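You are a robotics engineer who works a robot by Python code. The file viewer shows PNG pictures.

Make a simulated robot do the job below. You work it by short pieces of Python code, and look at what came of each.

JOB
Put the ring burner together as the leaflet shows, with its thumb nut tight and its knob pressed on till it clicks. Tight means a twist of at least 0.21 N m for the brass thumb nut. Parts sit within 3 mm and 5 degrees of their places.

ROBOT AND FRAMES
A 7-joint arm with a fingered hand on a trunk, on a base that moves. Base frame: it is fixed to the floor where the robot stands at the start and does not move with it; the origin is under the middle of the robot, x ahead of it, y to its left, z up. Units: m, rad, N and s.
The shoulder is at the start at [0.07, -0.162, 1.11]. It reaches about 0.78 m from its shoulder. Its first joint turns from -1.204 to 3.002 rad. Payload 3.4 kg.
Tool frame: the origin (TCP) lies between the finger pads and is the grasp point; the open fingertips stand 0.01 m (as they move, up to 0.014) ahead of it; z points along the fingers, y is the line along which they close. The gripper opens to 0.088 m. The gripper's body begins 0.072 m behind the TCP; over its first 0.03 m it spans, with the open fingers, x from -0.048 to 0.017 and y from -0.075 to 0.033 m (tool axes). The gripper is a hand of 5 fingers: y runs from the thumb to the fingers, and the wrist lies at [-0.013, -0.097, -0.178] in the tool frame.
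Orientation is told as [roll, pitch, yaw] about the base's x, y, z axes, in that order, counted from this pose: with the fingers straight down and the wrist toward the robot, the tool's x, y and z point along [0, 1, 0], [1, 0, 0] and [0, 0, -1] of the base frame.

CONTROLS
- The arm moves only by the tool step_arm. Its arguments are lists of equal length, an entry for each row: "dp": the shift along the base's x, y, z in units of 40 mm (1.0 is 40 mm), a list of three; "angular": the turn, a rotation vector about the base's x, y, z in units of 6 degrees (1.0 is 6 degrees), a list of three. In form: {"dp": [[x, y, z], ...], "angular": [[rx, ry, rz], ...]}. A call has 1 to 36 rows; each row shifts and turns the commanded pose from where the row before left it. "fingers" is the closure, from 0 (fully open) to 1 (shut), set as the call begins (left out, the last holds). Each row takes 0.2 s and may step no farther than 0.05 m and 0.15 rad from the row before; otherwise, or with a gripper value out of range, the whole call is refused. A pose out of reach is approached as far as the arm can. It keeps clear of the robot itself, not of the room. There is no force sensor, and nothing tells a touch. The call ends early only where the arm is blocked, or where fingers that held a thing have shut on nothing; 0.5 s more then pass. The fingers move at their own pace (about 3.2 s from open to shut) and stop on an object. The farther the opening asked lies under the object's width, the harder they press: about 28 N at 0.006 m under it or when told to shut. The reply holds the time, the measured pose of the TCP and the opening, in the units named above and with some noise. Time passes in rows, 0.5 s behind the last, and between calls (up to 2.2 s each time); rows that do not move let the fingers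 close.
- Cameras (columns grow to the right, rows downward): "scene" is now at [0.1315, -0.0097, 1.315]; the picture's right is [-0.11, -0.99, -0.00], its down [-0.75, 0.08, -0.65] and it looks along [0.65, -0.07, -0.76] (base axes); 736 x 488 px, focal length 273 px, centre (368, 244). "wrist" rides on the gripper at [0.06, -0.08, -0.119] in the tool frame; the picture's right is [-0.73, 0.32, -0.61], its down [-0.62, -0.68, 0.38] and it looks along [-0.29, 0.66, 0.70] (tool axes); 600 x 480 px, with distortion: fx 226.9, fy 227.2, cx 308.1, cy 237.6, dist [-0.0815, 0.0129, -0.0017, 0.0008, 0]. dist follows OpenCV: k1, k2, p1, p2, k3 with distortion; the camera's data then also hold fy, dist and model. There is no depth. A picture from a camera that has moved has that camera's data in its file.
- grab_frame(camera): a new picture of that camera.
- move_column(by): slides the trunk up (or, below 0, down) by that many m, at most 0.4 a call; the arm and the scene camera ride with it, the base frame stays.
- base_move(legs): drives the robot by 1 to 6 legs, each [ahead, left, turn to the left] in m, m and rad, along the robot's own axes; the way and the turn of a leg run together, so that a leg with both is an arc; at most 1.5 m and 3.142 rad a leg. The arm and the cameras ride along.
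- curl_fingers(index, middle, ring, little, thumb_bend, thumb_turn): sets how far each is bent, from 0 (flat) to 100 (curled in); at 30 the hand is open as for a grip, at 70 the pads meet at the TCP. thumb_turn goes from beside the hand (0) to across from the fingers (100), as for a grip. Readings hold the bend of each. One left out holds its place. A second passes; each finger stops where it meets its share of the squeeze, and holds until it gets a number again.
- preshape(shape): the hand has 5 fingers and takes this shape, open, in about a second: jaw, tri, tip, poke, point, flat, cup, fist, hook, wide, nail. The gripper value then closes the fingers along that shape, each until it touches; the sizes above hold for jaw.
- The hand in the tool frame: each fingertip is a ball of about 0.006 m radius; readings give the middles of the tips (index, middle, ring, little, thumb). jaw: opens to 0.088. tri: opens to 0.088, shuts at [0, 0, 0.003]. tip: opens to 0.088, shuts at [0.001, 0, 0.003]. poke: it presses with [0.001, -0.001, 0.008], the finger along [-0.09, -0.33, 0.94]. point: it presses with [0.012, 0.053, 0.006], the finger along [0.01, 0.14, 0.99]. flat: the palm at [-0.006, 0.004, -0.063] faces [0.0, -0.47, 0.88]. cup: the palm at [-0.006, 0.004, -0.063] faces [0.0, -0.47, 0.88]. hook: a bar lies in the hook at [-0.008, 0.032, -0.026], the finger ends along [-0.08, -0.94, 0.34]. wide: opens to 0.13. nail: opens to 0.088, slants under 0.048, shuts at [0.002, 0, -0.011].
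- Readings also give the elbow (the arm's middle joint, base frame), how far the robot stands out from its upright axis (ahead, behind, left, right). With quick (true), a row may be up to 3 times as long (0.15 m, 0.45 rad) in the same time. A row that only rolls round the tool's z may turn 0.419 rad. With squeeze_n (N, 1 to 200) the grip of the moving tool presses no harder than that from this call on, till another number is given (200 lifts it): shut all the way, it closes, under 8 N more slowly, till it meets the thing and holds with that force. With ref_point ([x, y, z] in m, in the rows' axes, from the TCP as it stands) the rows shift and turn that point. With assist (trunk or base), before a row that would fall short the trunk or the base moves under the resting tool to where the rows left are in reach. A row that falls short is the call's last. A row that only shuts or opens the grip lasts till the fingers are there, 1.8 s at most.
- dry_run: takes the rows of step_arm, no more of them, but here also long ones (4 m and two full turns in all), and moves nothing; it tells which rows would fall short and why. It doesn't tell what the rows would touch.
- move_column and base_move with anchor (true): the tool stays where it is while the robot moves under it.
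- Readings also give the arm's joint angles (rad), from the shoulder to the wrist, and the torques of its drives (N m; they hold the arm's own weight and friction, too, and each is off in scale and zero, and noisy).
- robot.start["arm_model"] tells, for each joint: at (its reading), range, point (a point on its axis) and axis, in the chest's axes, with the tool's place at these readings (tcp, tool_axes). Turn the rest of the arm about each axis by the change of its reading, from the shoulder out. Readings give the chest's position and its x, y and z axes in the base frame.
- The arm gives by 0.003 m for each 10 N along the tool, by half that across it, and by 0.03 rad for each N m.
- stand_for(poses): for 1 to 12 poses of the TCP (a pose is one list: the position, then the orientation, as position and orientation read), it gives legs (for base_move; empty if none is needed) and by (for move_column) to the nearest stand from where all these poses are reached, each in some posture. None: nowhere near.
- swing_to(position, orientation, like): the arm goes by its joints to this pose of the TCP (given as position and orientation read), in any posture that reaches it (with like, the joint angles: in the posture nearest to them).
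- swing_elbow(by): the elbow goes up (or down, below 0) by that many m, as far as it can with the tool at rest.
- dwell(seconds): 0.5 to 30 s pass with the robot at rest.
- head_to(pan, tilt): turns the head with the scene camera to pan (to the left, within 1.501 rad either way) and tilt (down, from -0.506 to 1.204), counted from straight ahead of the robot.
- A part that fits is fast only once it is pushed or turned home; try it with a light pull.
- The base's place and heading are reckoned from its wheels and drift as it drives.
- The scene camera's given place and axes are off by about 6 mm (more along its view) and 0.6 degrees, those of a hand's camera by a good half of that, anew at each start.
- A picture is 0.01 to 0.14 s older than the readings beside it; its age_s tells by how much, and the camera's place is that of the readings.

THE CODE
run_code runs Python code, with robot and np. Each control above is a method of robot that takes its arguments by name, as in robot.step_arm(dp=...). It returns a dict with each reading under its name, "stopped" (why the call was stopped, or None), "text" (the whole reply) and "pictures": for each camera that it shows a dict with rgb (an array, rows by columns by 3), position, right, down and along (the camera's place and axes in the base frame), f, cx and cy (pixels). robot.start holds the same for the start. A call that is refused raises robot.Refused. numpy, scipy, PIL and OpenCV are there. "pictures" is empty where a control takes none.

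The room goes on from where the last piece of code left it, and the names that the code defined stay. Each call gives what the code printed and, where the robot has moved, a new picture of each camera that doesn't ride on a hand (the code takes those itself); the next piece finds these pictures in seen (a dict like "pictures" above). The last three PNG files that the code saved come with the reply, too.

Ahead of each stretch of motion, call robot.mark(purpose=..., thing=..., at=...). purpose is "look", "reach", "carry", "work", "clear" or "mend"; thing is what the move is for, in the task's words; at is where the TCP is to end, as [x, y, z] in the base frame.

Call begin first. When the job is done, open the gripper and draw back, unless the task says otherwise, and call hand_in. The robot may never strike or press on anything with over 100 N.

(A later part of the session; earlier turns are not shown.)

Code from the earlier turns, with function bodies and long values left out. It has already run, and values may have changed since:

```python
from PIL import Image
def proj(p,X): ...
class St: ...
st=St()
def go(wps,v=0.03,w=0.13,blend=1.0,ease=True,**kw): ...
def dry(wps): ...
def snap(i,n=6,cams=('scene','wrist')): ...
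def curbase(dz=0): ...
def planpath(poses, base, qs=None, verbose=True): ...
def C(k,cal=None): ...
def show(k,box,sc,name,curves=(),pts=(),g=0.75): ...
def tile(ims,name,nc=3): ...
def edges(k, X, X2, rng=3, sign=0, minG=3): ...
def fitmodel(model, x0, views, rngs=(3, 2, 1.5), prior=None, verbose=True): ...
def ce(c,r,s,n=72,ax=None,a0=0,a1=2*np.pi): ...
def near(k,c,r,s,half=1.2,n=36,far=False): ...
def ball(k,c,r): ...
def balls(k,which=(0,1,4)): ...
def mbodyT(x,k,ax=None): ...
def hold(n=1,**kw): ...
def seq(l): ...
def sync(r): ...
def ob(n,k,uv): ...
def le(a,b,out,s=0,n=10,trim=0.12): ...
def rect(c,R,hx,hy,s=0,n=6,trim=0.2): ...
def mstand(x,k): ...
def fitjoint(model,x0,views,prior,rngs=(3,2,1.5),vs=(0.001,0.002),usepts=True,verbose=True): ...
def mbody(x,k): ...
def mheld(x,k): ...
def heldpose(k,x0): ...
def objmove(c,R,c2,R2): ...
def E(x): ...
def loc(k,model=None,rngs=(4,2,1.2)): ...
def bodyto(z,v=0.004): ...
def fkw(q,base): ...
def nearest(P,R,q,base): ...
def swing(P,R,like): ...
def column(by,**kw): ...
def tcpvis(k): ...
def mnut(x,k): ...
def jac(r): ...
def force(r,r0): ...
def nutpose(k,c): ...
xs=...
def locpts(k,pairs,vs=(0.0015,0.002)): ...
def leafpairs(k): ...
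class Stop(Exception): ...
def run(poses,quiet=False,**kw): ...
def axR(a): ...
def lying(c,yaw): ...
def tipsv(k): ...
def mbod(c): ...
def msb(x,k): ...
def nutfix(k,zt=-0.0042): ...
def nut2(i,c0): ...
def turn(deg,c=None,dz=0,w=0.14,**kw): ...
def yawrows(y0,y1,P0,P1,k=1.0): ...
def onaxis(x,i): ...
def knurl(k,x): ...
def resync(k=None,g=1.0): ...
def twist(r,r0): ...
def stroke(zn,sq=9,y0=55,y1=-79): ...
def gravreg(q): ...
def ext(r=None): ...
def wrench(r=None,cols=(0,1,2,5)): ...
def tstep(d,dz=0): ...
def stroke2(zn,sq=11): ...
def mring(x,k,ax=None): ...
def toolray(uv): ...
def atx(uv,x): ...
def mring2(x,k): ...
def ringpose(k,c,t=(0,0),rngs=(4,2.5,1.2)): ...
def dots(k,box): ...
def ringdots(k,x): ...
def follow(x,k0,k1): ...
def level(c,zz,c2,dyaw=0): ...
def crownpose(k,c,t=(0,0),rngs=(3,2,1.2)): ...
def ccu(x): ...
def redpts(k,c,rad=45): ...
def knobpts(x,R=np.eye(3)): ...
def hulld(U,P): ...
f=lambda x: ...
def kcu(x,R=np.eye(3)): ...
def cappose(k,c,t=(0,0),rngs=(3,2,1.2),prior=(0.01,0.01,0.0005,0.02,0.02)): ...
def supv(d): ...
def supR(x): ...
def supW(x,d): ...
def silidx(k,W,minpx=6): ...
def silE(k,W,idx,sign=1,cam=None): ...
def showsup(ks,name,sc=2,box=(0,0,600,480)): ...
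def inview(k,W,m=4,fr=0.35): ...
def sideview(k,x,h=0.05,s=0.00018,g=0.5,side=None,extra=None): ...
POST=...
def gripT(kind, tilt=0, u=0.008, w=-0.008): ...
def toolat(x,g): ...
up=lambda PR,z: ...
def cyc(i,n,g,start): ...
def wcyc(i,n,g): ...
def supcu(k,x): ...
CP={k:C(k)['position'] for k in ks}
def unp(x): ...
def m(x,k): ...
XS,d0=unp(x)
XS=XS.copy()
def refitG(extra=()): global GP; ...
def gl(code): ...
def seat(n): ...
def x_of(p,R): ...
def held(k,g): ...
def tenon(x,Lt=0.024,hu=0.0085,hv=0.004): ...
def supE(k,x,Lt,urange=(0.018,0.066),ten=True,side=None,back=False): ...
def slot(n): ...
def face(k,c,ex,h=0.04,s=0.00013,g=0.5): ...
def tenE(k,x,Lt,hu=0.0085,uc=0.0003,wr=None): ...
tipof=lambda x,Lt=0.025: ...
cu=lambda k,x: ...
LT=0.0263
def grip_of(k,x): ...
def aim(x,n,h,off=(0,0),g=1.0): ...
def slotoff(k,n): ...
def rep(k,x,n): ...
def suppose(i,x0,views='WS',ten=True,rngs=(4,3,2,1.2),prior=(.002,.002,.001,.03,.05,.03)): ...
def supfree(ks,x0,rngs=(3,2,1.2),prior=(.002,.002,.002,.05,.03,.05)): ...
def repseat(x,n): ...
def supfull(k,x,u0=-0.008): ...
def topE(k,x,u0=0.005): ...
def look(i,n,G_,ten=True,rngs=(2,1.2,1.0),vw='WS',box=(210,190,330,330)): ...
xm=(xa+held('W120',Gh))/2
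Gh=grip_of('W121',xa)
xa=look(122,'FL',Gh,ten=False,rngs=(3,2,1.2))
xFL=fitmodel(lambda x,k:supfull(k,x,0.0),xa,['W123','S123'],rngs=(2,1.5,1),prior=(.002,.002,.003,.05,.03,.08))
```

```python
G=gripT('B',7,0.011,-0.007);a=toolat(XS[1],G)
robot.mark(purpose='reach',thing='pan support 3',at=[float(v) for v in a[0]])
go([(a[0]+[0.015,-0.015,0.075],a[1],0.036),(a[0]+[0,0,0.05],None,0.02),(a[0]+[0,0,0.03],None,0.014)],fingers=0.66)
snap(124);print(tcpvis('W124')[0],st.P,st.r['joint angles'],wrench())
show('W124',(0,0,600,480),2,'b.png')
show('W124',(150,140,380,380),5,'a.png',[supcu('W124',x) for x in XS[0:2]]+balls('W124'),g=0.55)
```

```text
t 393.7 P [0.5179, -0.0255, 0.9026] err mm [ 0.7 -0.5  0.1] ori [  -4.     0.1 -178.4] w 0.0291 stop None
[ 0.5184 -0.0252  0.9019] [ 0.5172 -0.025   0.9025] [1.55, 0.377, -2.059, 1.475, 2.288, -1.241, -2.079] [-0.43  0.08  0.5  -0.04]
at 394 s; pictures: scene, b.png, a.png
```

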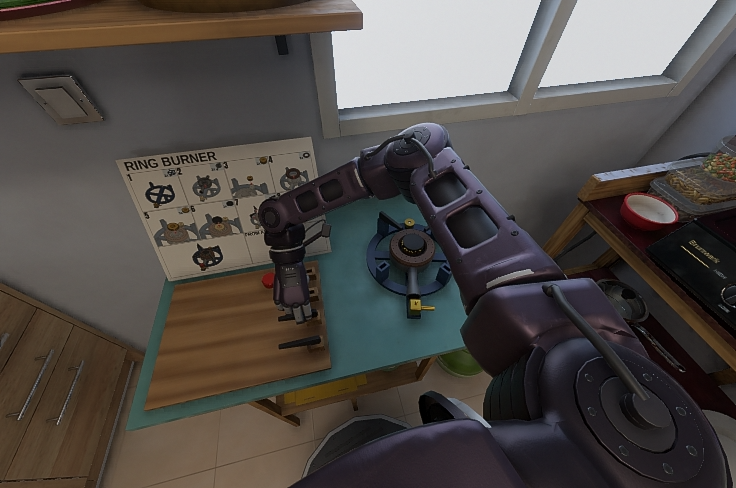

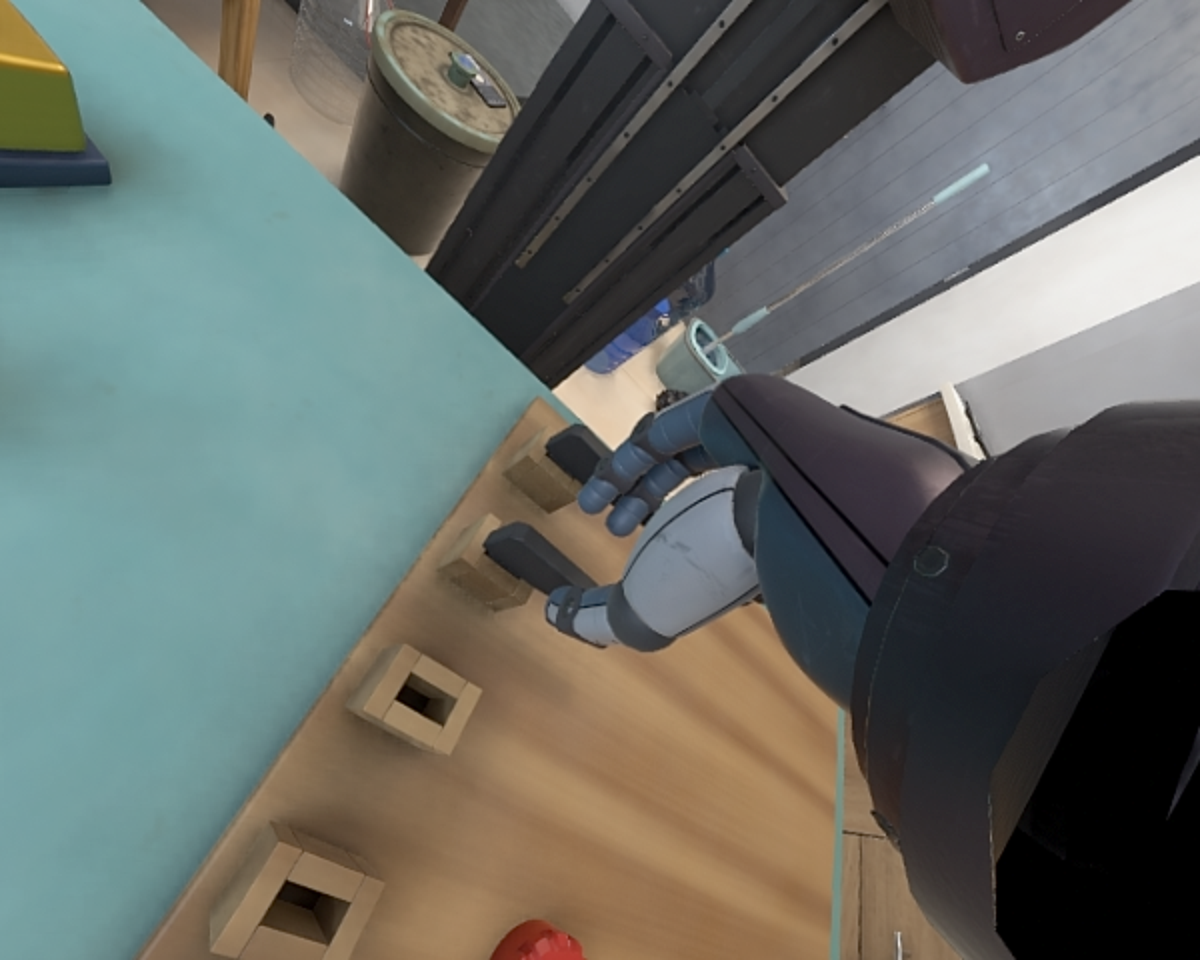

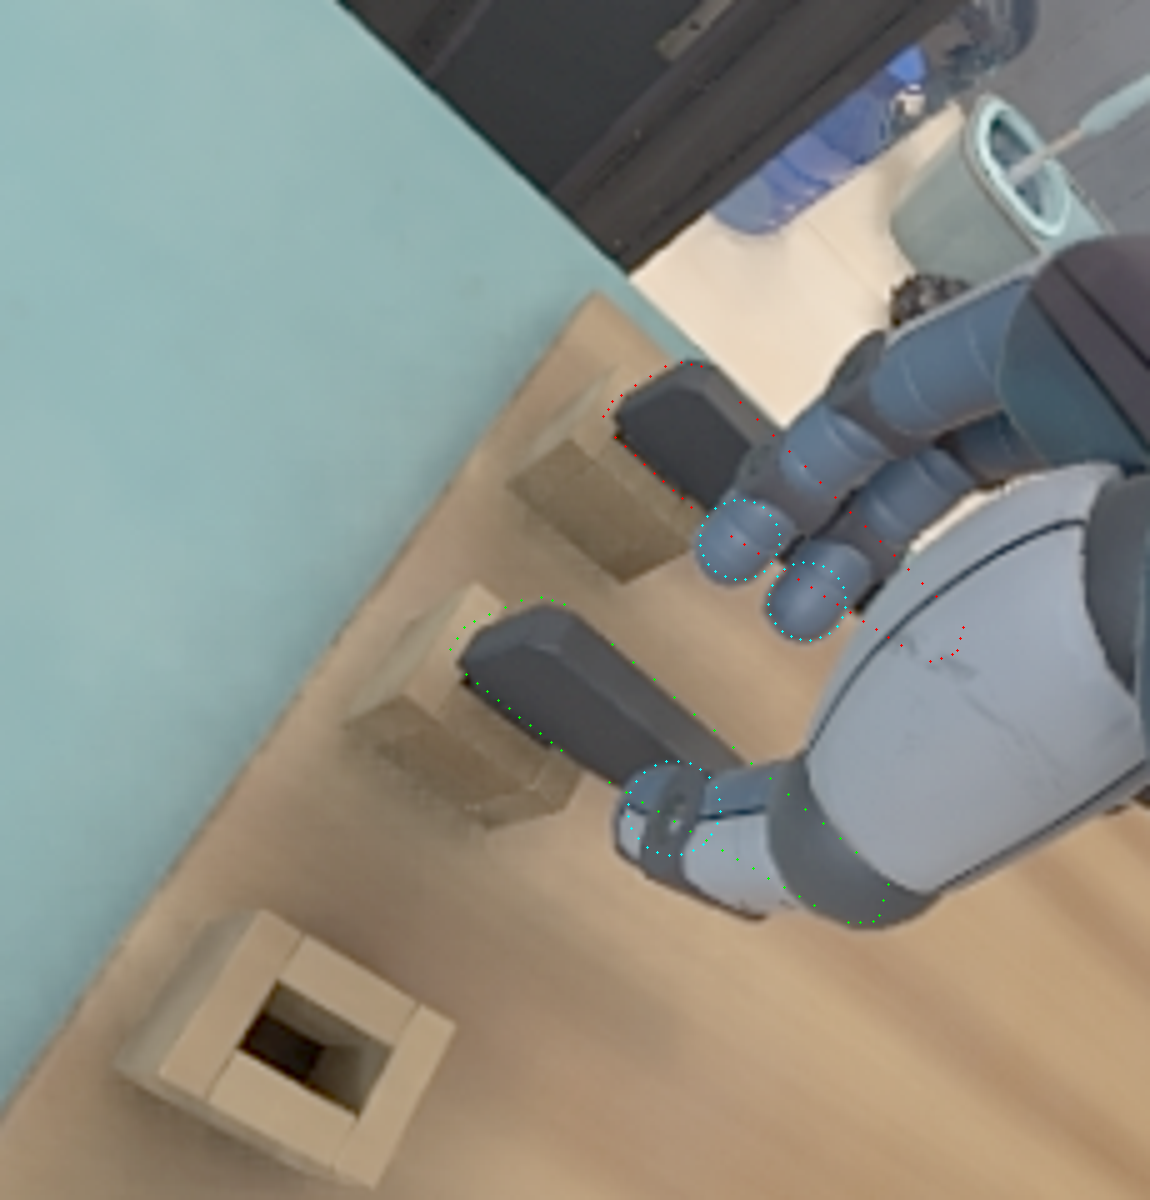

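```python
st.P=np.array([0.5181,-0.026,0.9022])
a=(a[0]+a[1]@[0,0.0006,0],a[1])
go([a],v=0.011)
hold(3,fingers=1,squeeze_n=12)
print(st.r['fingertips'],wrench())
snap(125);print(tcpvis('W125')[0],st.P)
show('W125',(170,170,380,380),5,'a.png',[supcu('W125',x) for x in XS[0:2]]+balls('W125'),g=0.55)
def seat(n): p,a=POST[n];return np.r_[p+[0,0,0.0246],np.radians(a+180),0,0]
b_=toolat(seat('NR'),G);Rup=toolat(np.r_[XS[1,:4],0,0],G)[1]
WP=[(st.P+[0,-0.001,0.034],Rup,0.008),(st.P+[0.005,-0.02,0.092],None,0.022),(b_[0]+[-0.002,0.012,0.066],b_[1],0.034),(b_[0]+[0,0,0.039],None,0.012)]
dry(WP+[b_])
```

```text
t 394.8 P [0.5189, -0.0243, 0.8724] err mm [ 2.3  0.7 -0.1] ori [  -4.     0.1 -178.4] w 0.0291 stop None
t 396.9 P [0.5186, -0.0241, 0.8723] err mm [ 2.   0.9 -0.2] ori [  -4.     0.1 -178.4] w 0.0041 stop None
[[0.0086, 0.0082, 0.0036], [-0.0068, 0.0086, 0.0026], [-0.0204, -0.0066, -0.052], [-0.0298, -0.007, -0.0572], [0.0, -0.0079, 0.0016]] [-0.65  0.59 -1.   -0.02]
[ 0.5174 -0.0216  0.8721] [ 0.5166 -0.025   0.8725]
every row is in reach
fingertips at the last pose, as now bent (base frame): [[0.563, -0.354, 0.9], [0.576, -0.346, 0.901], [0.589, -0.355, 0.958], [0.597, -0.351, 0.964], [0.579, -0.364, 0.902]]
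at 397 s; pictures: scene, a.png
```

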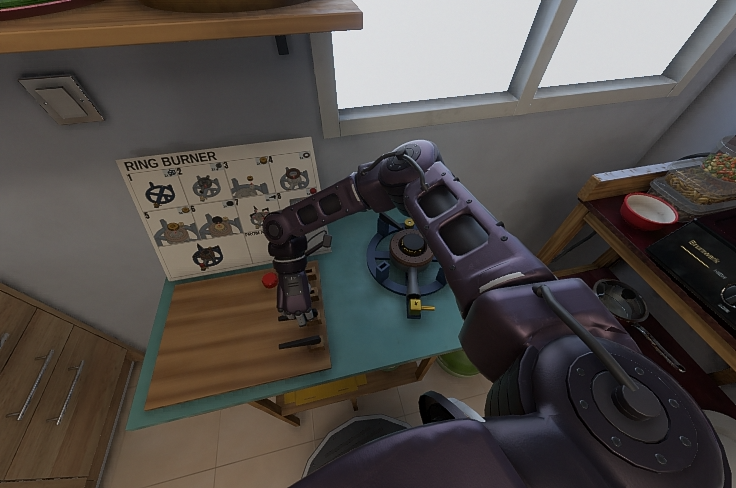

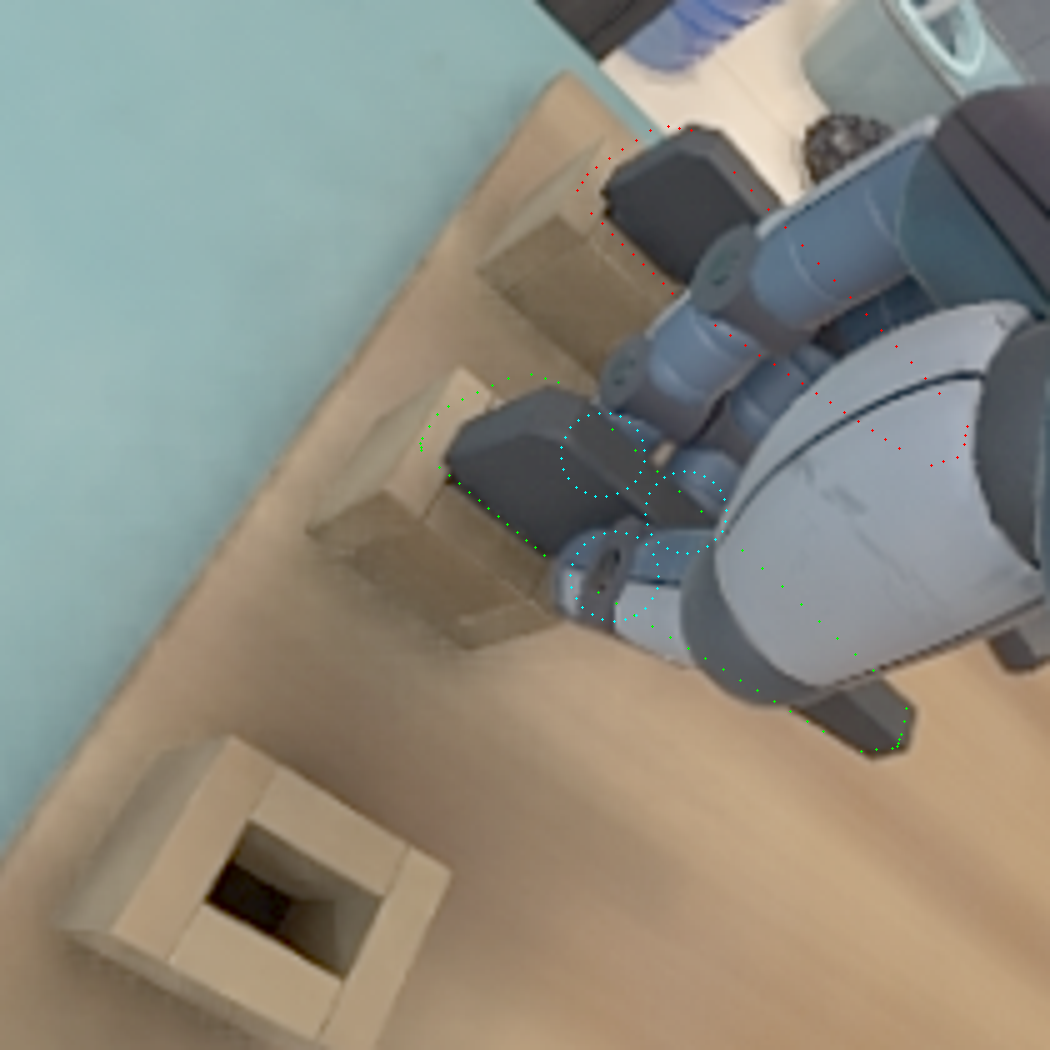

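```python
robot.mark(purpose='carry',thing='pan support 3',at=[float(v) for v in b_[0]])
go(WP,w=0.11)
snap(126);loc('W126',rngs=(6,3,2,1.2));loc('S126');print(tcpvis('W126')[0],st.P,wrench(),st.r['joint angles'],st.r['fingertips'])
xh=held('W126',G);rep('W126',xh,'NR')
for k in('W126','S126'): CP[k]=C(k)['position']
show('W126',(220,210,380,350),7,'a.png',[supcu('W126',xh),tenon(xh,LT),slot('NR')],g=0.55)
u=proj(C('S126'),[xh[:3]])[0].astype(int)
show('S126',(u[0]-45,u[1]-35,u[0]+35,u[1]+40),12,'b.png',[supcu('S126',xh),tenon(xh,LT),slot('NR')],g=0.55)
show('W126',(0,0,600,480),2,'c.png',[np.vstack([e[0] for e in mstand(xs,'W126')])])
```

```text
t 401.6 P [0.5747, -0.3588, 0.9437] err mm [ 1.3 -1.7  0.6] ori [ -7.1   0.2 121.6] w 0.0032 stop None
W126 126 0.17 [ 0.3  0.1 -1.1  0.6 -0.9  0.6]
S126 179 0.16 [ 0.2 -0.2  0.3 -0.7 -0.9 -0.6]
[ 0.5742 -0.3586  0.9445] [ 0.5734 -0.3571  0.9431] [ 0.23 -0.05 -0.45  0.03] [1.717, 1.468, -2.087, 1.606, 2.264, -1.248, -1.969] [[0.0072, 0.0068, 0.0032], [-0.0062, 0.0083, 0.0027], [-0.0213, -0.0033, -0.0549], [-0.0312, -0.0046, -0.0596], [-0.0004, -0.008, 0.0023]]
tip mm [ 0.3 -1.7 15.3] top mm [-0.  -1.7 40.4] deg [-0.  -0.  -0.4] slot seen at [-0.  0.] F [ 0.23 -0.05 -0.45  0.03]
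at 402 s; pictures: scene, a.png, b.png, c.png
```

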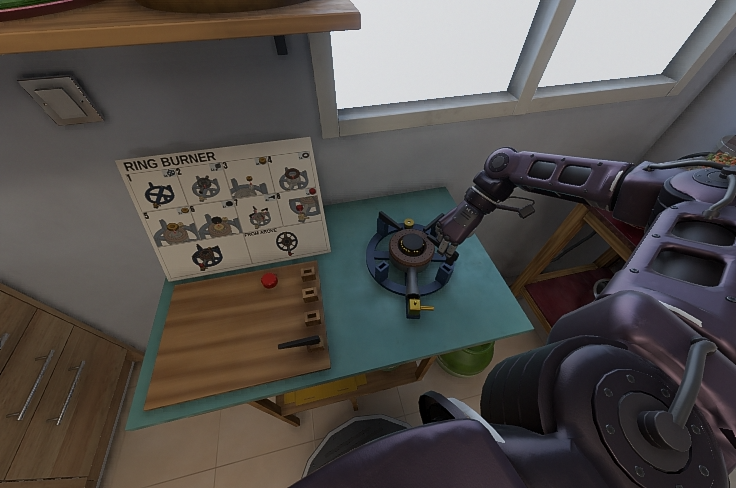

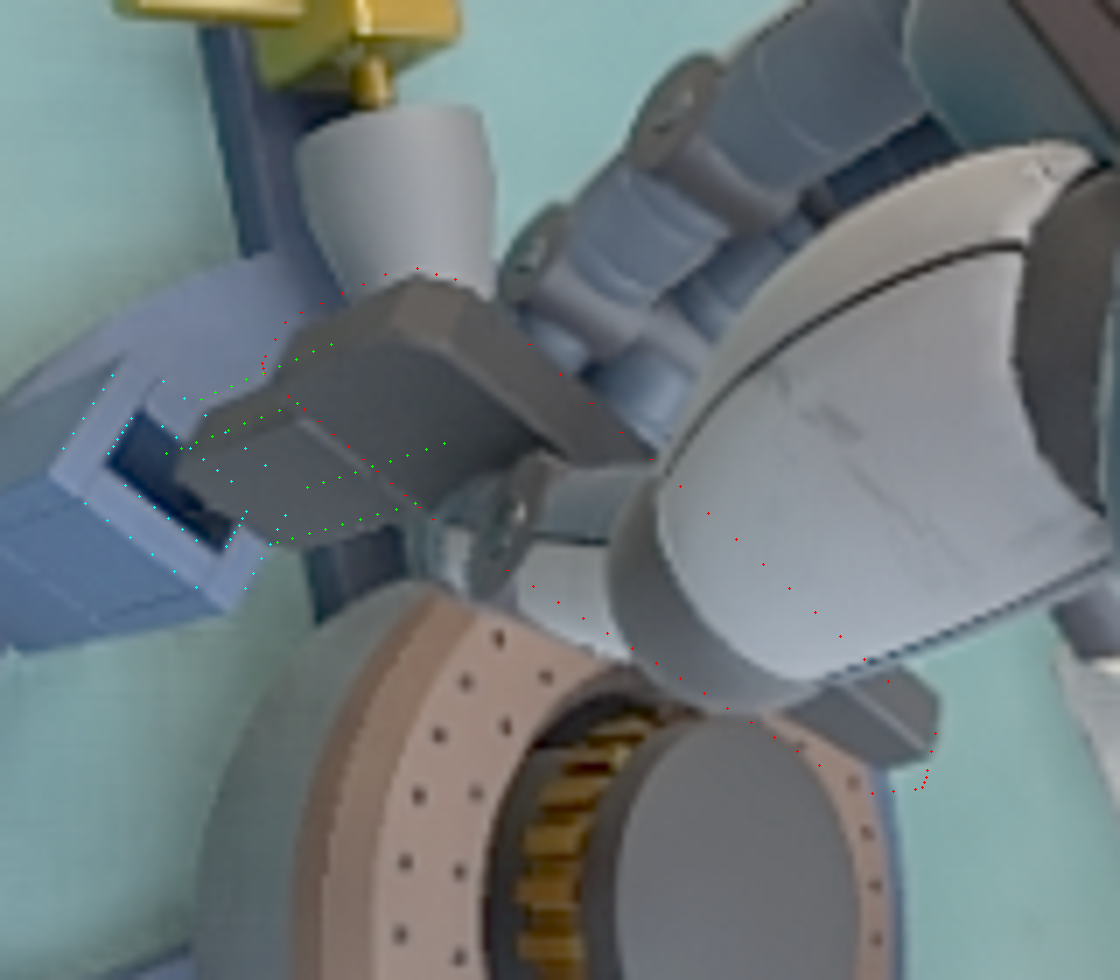

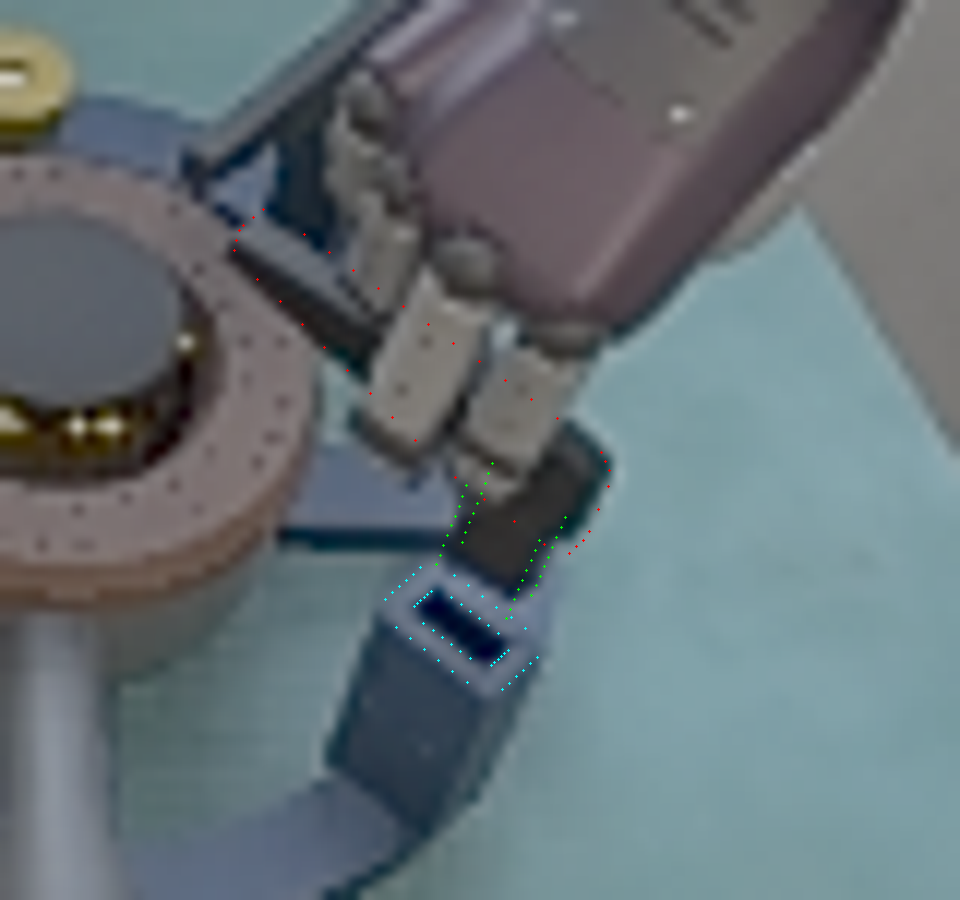

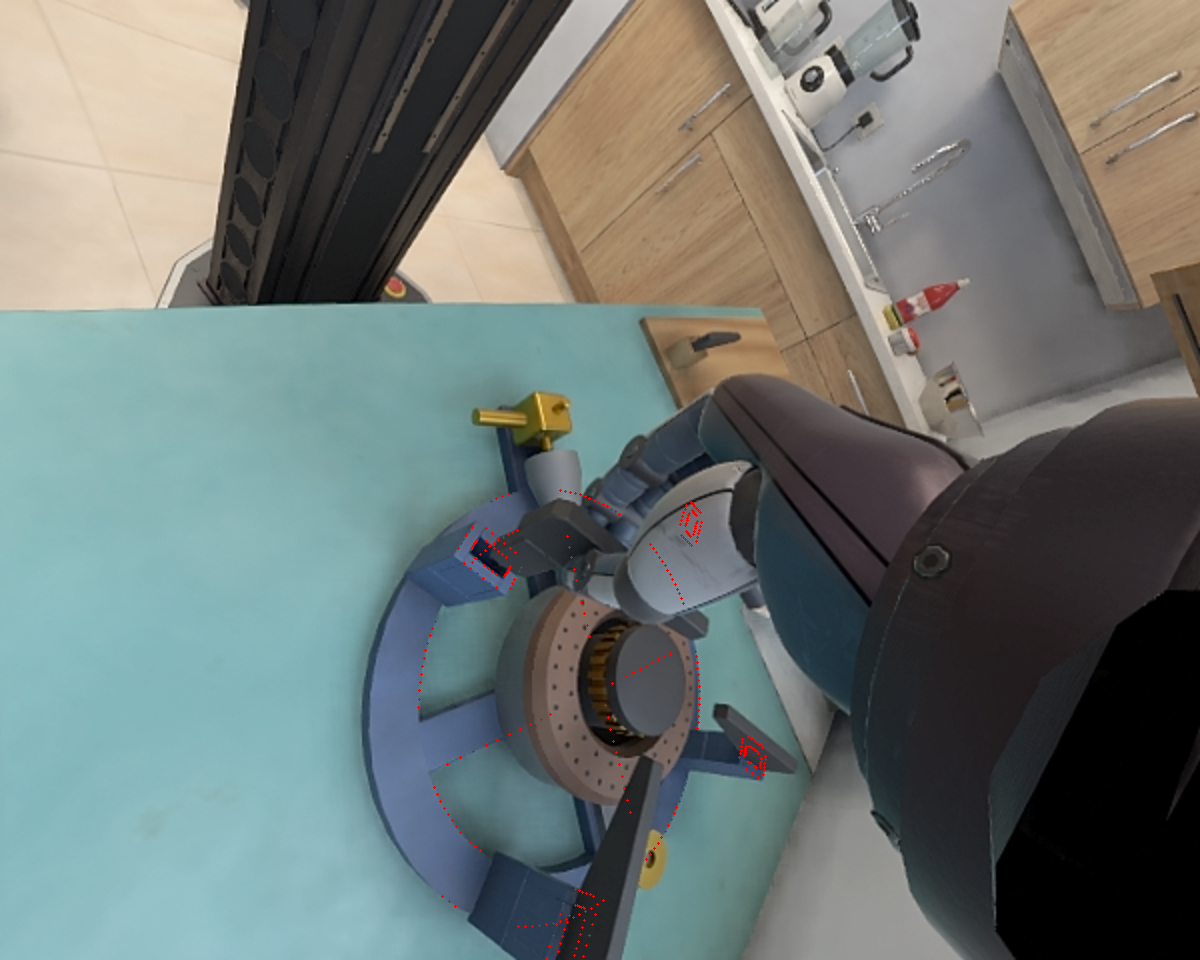

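```python
def supB(k,x,ten=True):
    R=supR(x);Wp=lambda p:x[:3]+R@np.array(p);b,h,b2,L,t,ch,T,_=d0;b=0.0133;cam=R.T@(CP[k]-x[:3]);s=np.sign(cam[1]);hb=lambda u:-h+(h-t)*(u-b2)/(L-b2);hv=T/2
    far=lambda u0,u1,n:le(Wp([u0,-s*(hv-.0004),-.0003]),Wp([u1,-s*(hv-.0004),-.0003]),R@[0,-s,1],0,n,0)
    nr=lambda u0,u1,n:le(Wp([u0,s*(hv-.0002),-.0006]),Wp([u1,s*(hv-.0002),-.0006]),R@[0,0,1],0,n,0)
    bot=lambda u0,u1,n:le(Wp([u0,s*hv,hb(u0)]),Wp([u1,s*hv,hb(u1)]),R@[0,s,-1],0,n,0)
    e=[le(Wp([-b,-s*(hv-.0003),-.007]),Wp([-b,-s*(hv-.0003),-.021]),R@[-1,-s,0],0,8,0)]
    if k[0]=='W': e+=[far(-.007,.016,10),nr(-.007,.012,8),bot(.055,.066,8)]
    else: e+=[far(.05,.066,8),bot(.04,.066,10)]
    if ten:
        t_=tenE(k,x,LT,wr=(-0.030,-0.044));e+=t_
    return e
def supposeB(i,x0,views='WS',ten=True,rngs=(4,3,2,1.2),prior=(.002,.002,.001,.05,.04,.04)):
    ks=[v+str(i) for v in views]
    for k in ks: CP[k]=C(k)['position']
    return fitmodel(lambda x,k:supB(k,x,ten),x0[:6],ks,rngs=rngs,prior=prior)
xi=xh.copy();xi[3]+=0.04;xi[:3]+=supR(xh)@[0.001,-0.0005,0]
for vw in('W','WS'):
    xa=supposeB(126,xi,vw,rngs=(2.5,2,1.2,1));rep('W126',xa,'NR')
cuB=lambda k,x:[np.vstack([e[0] for e in supB(k,x)])]
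show('W126',(220,210,380,350),7,'a.png',cuB('W126',xa)+[slot('NR')],g=0.55)
show('S126',(u[0]-45,u[1]-35,u[0]+35,u[1]+40),12,'b.png',cuB('S126',xa)+[slot('NR')],g=0.55)
Image.fromarray(sideview('W126',xa,0.05,0.00012)).save('c.png')
```

```text
{'W126': (52, 0.16)}
tip mm [-0.5 -5.4 19.2] top mm [-0.7 -4.1 44.3] deg [-1.5  0.1  3. ] slot seen at [-0.  0.] F [ 0.23 -0.05 -0.45  0.03]
{'W126': (53, 0.18), 'S126': (53, 0.03)}
tip mm [ 0.7 -4.1 16.4] top mm [ 0.4 -2.  41.4] deg [-2.5  0.2  2.7] slot seen at [-0.  0.] F [ 0.23 -0.05 -0.45  0.03]
at 402 s; pictures: a.png, b.png, c.png
```

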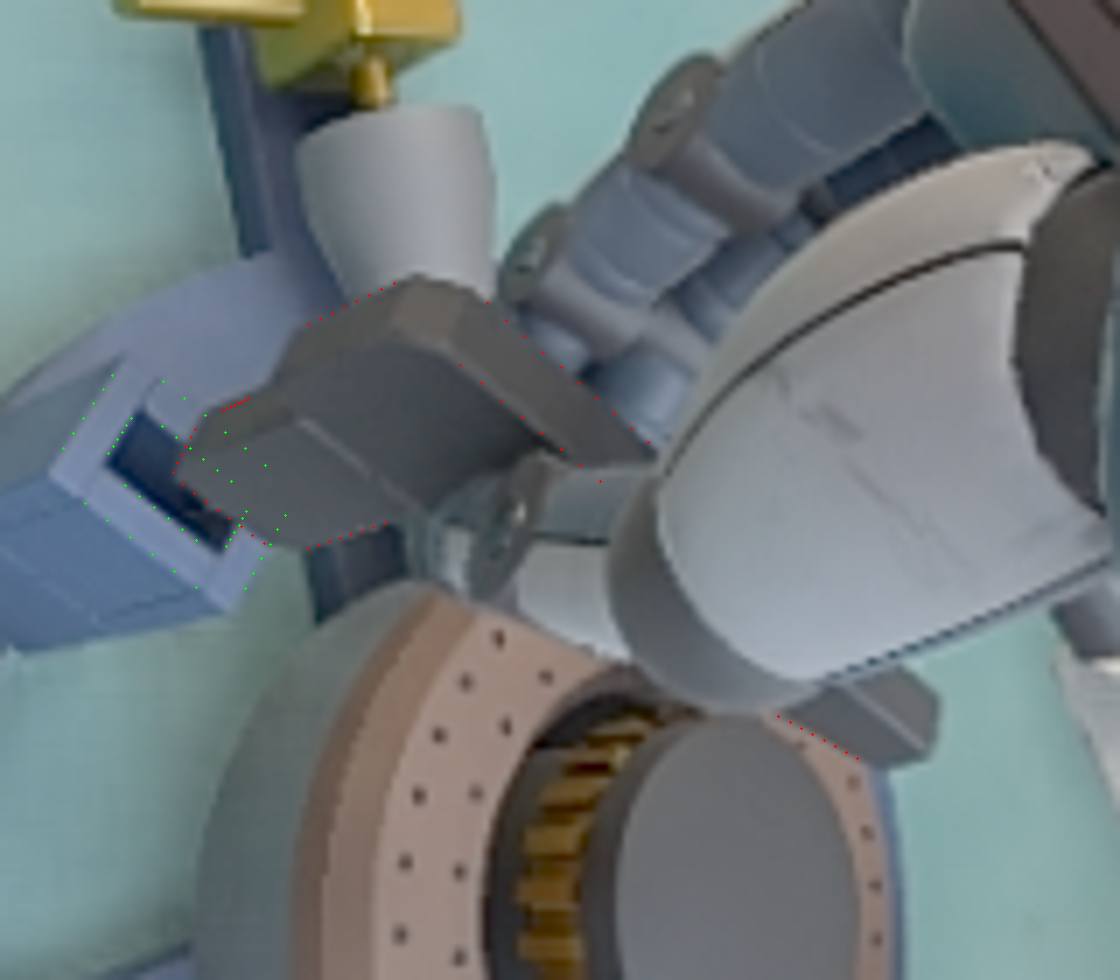

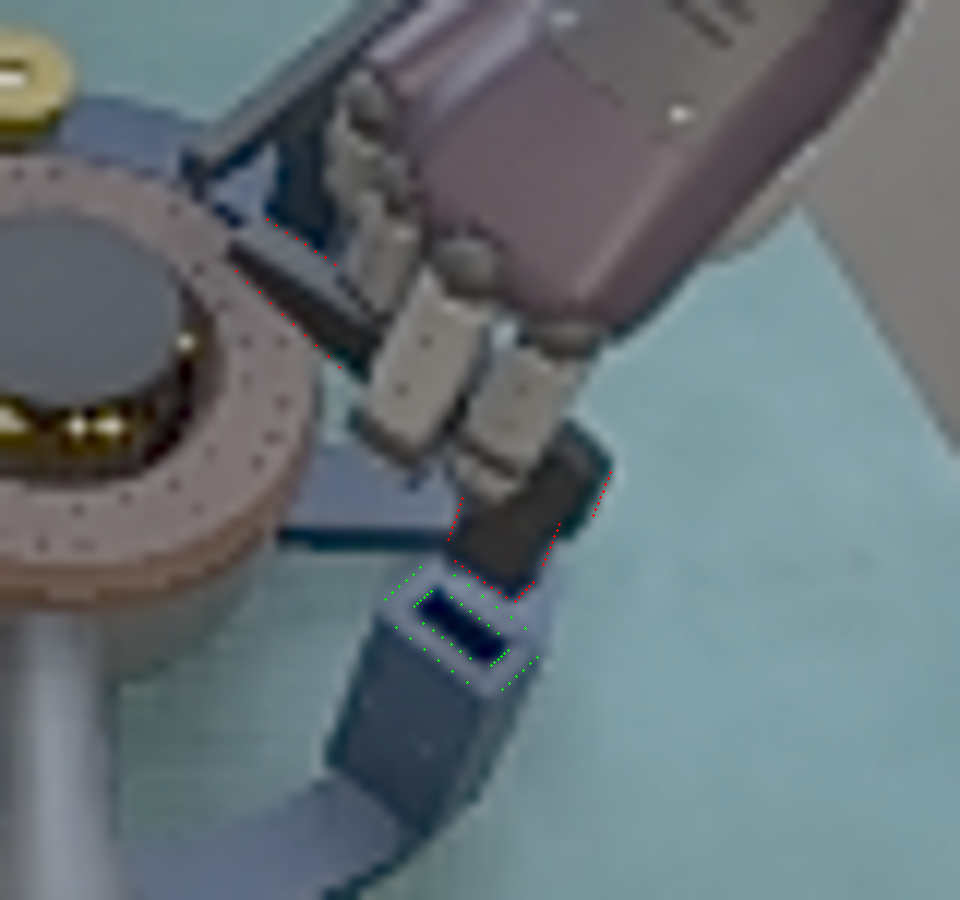

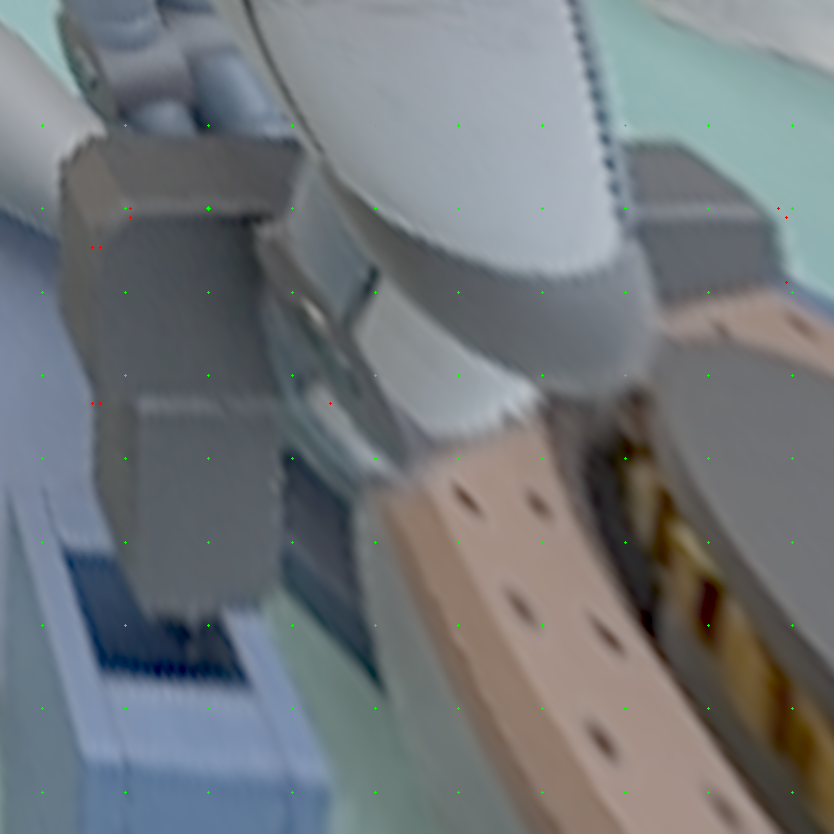

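```python
Gh=grip_of('W126',xa)
go([aim(xa,'NR',0.0045,(0.0,-0.0002))],v=0.005,w=0.06)
def lookB(i,n,G_,ten=True,rngs=(1.5,1.2,1.0),vw='WS',box=(220,210,380,350)):
    snap(i);w_,s_='W%d'%i,'S%d'%i;loc(w_,rngs=(6,3,2,1.2));loc(s_);x0=held(w_,G_);rep(w_,x0,n);print(st.r['fingertips'][:2],st.r['fingertips'][4],st.r['joint angles'])
    x1=supposeB(i,x0,vw,ten=ten,rngs=rngs,prior=(.001,.001,.0003,.05,.03,.03) if ten else (.001,.001,.0003,.05,.01,.02));rep(w_,x1,n)
    show(w_,box,7,'a.png',cuB(w_,x1)+[slot(n)],g=0.55)
    u=proj(C(s_),[POST[n][0]])[0].astype(int)
    show(s_,(u[0]-35,u[1]-40,u[0]+35,u[1]+25),13,'b.png',cuB(s_,x1)+[slot(n)],g=0.55)
    return x1
xa=lookB(127,'NR',Gh)
```

```text
t 403.3 P [0.5731, -0.3563, 0.9328] err mm [ 1.1 -0.3  1.4] ori [ -7.   -2.4 118.7] w 0.0024 stop None
W127 118 0.2 [-0.5 -0.5 -1.  -0.9 -0.2  1.1]
S127 161 0.16 [-0.1 -0.1  0.2 -0.4 -0.4  0.1]
tip mm [-0.1  1.1  4. ] top mm [-0.3  1.2 29.1] deg [-0.   0.1 -0.2] slot seen at [-0. -0.] F [ 0.32 -0.6  -0.32 -0.05]
[[0.0086, 0.0077, 0.0029], [-0.0062, 0.0083, 0.0027]] [-0.0002, -0.009, 0.0028] [1.67, 1.461, -2.1, 1.576, 2.334, -1.204, -2.0]
{'W127': (46, 0.22), 'S127': (44, 0.25)}
tip mm [-1.3  1.6  4.3] top mm [-1.1  0.7 29.3] deg [ 1.1  0.6 -0.1] slot seen at [-0. -0.] F [ 0.32 -0.6  -0.32 -0.05]
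at 403 s; pictures: scene, a.png, b.png
```

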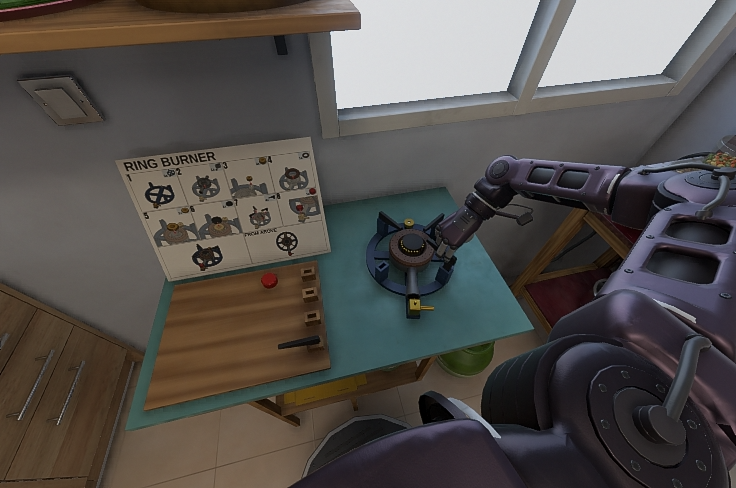

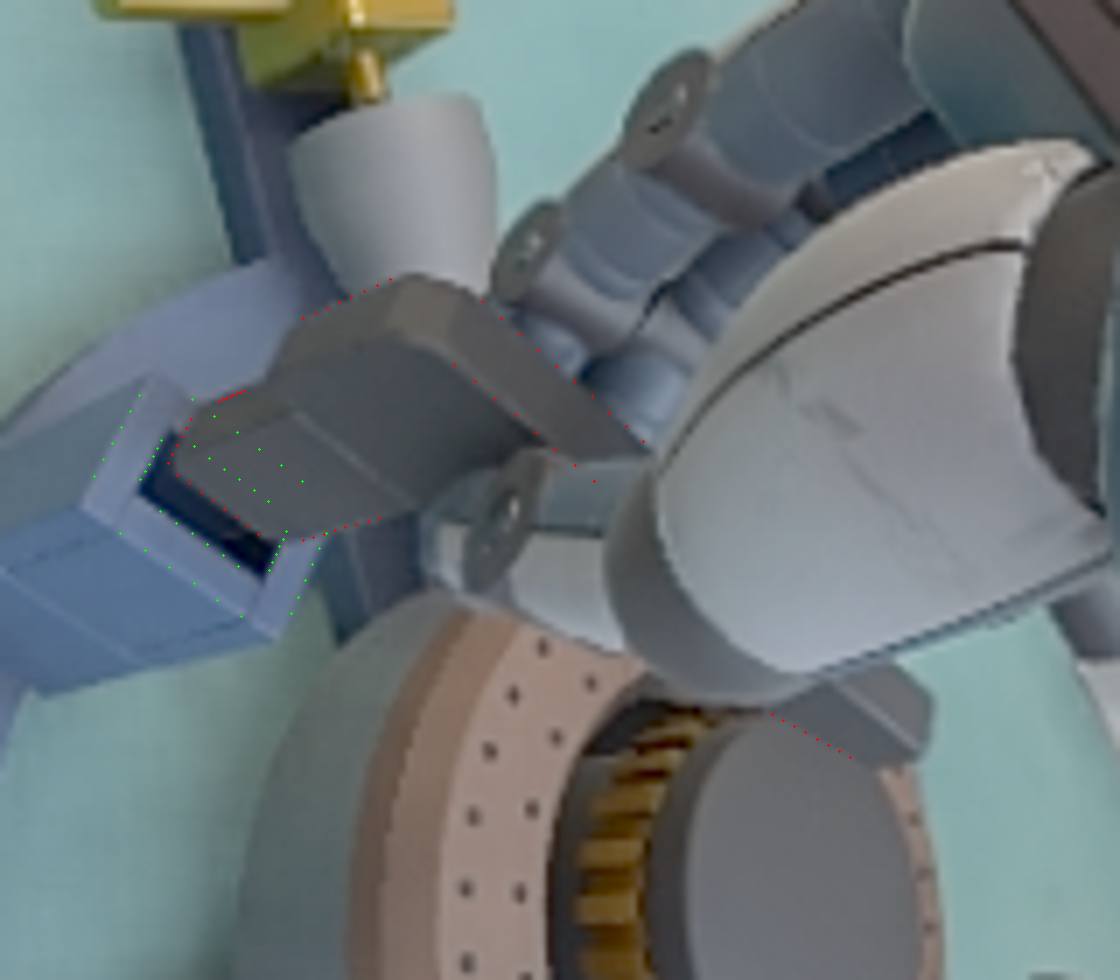

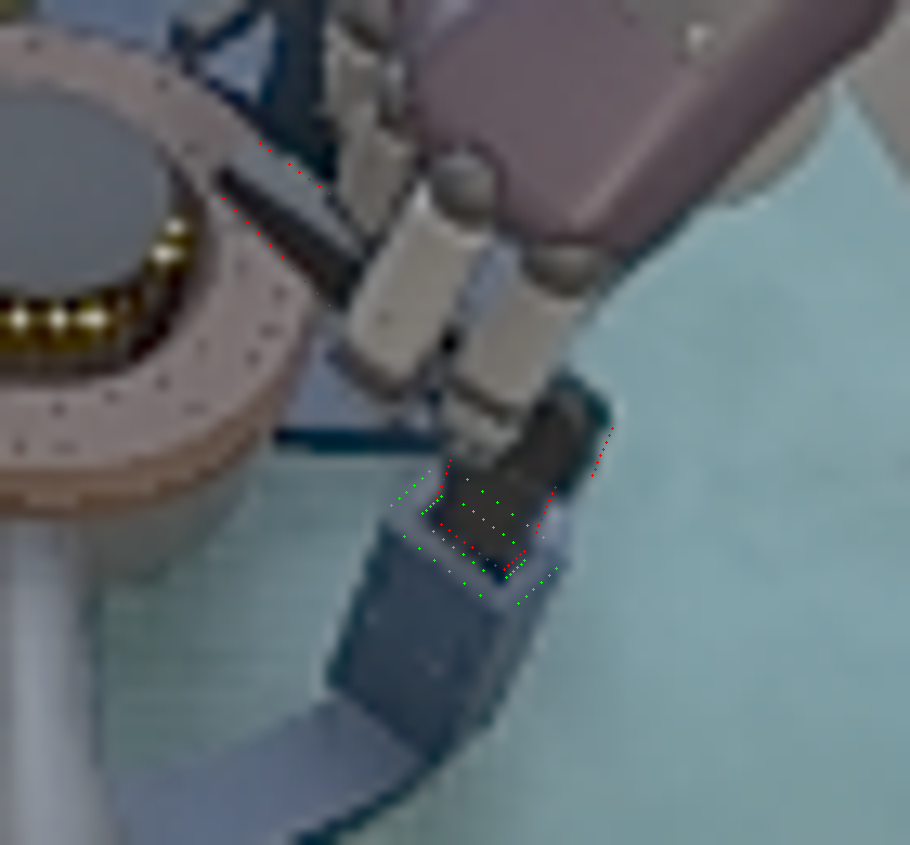

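```python
Gh=grip_of('W127',xa)
go([aim(xa,'NR',0.002,(-0.0003,0.0001)),aim(xa,'NR',-0.004,(-0.0003,0.0001))],v=0.002,w=0.03,blend=0)
xa=lookB(128,'NR',Gh,ten=False,rngs=(2,1.2,1))
```

```text
t 404.7 P [0.5737, -0.3554, 0.9239] err mm [0.9 1.  0.7] ori [ -8.   -1.7 118.8] w 0.0023 stop None
W128 106 0.2 [-1.5 -1.4 -1.8 -1.2 -1.4  0.8]
S128 156 0.17 [-0.2 -0.4 -0.1 -0.7 -0.2  0.5]
tip mm [ 0.9  1.  -3.8] top mm [ 0.4  0.9 21.2] deg [ 0.2 -0.2 -0. ] slot seen at [-0.  -0.1] F [ 0.14 -1.36  0.75 -0.02]
[[0.0086, 0.0077, 0.0029], [-0.0062, 0.0083, 0.0027]] [-0.0002, -0.009, 0.0028] [1.649, 1.457, -2.103, 1.58, 2.33, -1.166, -2.021]
{'W128': (30, 0.06), 'S128': (19, 0.01)}
tip mm [ 1.2  1.4 -3.6] top mm [ 0.7  1.  21.5] deg [ 0.5 -0.2 -0.4] slot seen at [-0.  -0.1] F [ 0.14 -1.36  0.75 -0.02]
at 405 s; pictures: scene, a.png, b.png
```

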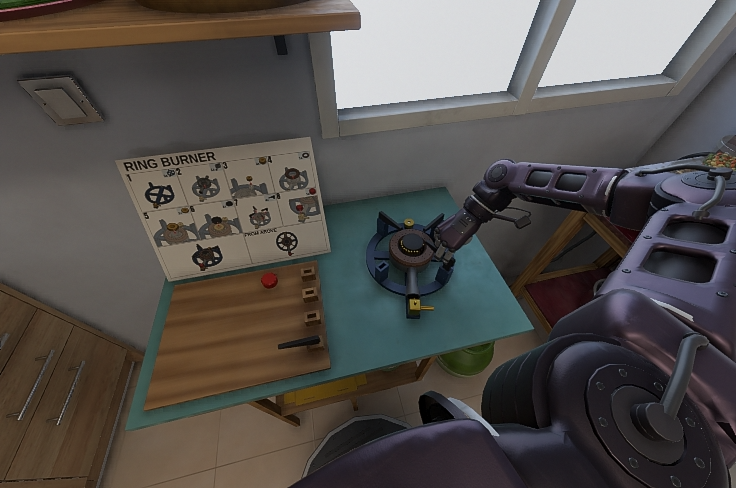

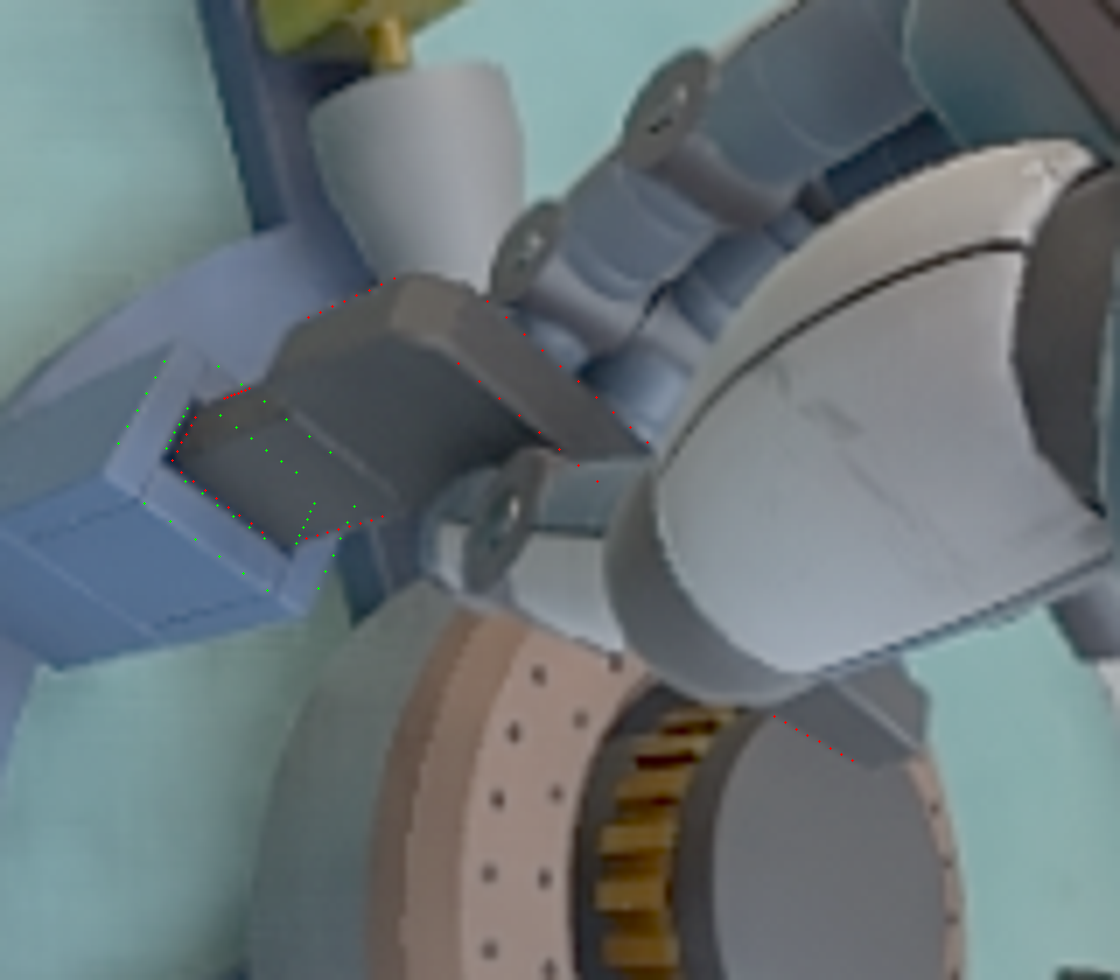

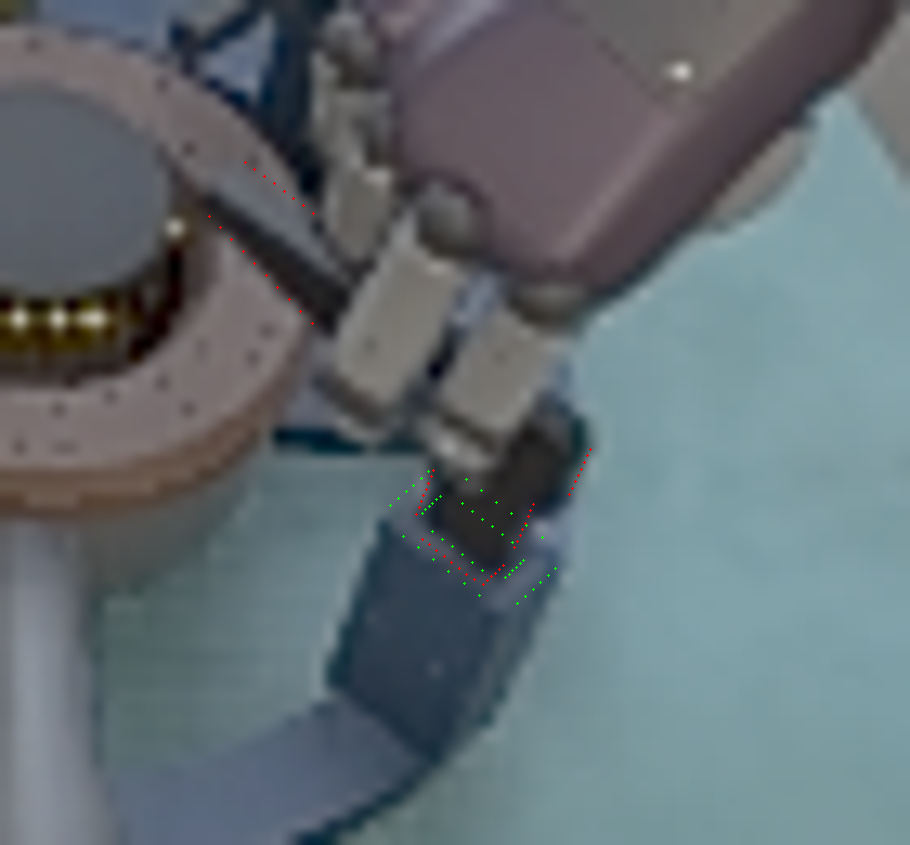

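```python
Rs=supR(seat('NR'))
go([(st.P+Rs@[-0.0005,-0.0005,-0.002],None),(st.P+Rs@[-0.0005,-0.0005,-0.006],None)],v=0.003,blend=0,ease=False)
F=wrench();print(F)
if F[2]<3.5:
    go([(st.P+[0,0,-0.0165],None)],v=0.004,blend=0)
xa=lookB(129,'NR',Gh,ten=False,rngs=(2,1.2,1))
```

```text
t 405.7 P [0.574, -0.3564, 0.9179] err mm [1.3 0.7 0.7] ori [ -8.   -1.7 118.7] w 0.0023 stop None
[ 0.35 -0.52  0.36  0.01]
t 407.1 P [0.5722, -0.3574, 0.9017] err mm [-0.5 -0.3  1. ] ori [ -8.1  -1.7 118.8] w 0.0033 stop None
W129 79 0.31 [-1.2  0.3 -1.3 -1.7 -1.3  0.5]
S129 158 0.18 [-0.1 -0.   0.5 -0.1 -0.6  2.1]
tip mm [ -0.2   0.1 -25.6] top mm [-0.9 -0.1 -0.6] deg [ 0.3 -0.4 -0.1] slot seen at [ 0.8 -0. ] F [ 0.32 -2.17  4.62  0.  ]
[[0.0066, 0.0086, 0.0035], [-0.0062, 0.0083, 0.0027]] [-0.0009, -0.0081, 0.0014] [1.583, 1.424, -2.115, 1.539, 2.37, -1.115, -2.089]
{'W129': (29, 0.02), 'S129': (24, 0.02)}
tip mm [ -0.5   0.7 -25.2] top mm [-0.6  0.5 -0.1] deg [ 0.2  0.2 -1.1] slot seen at [ 0.8 -0. ] F [ 0.32 -2.17  4.62  0.  ]
at 407 s; pictures: scene, a.png, b.png
```

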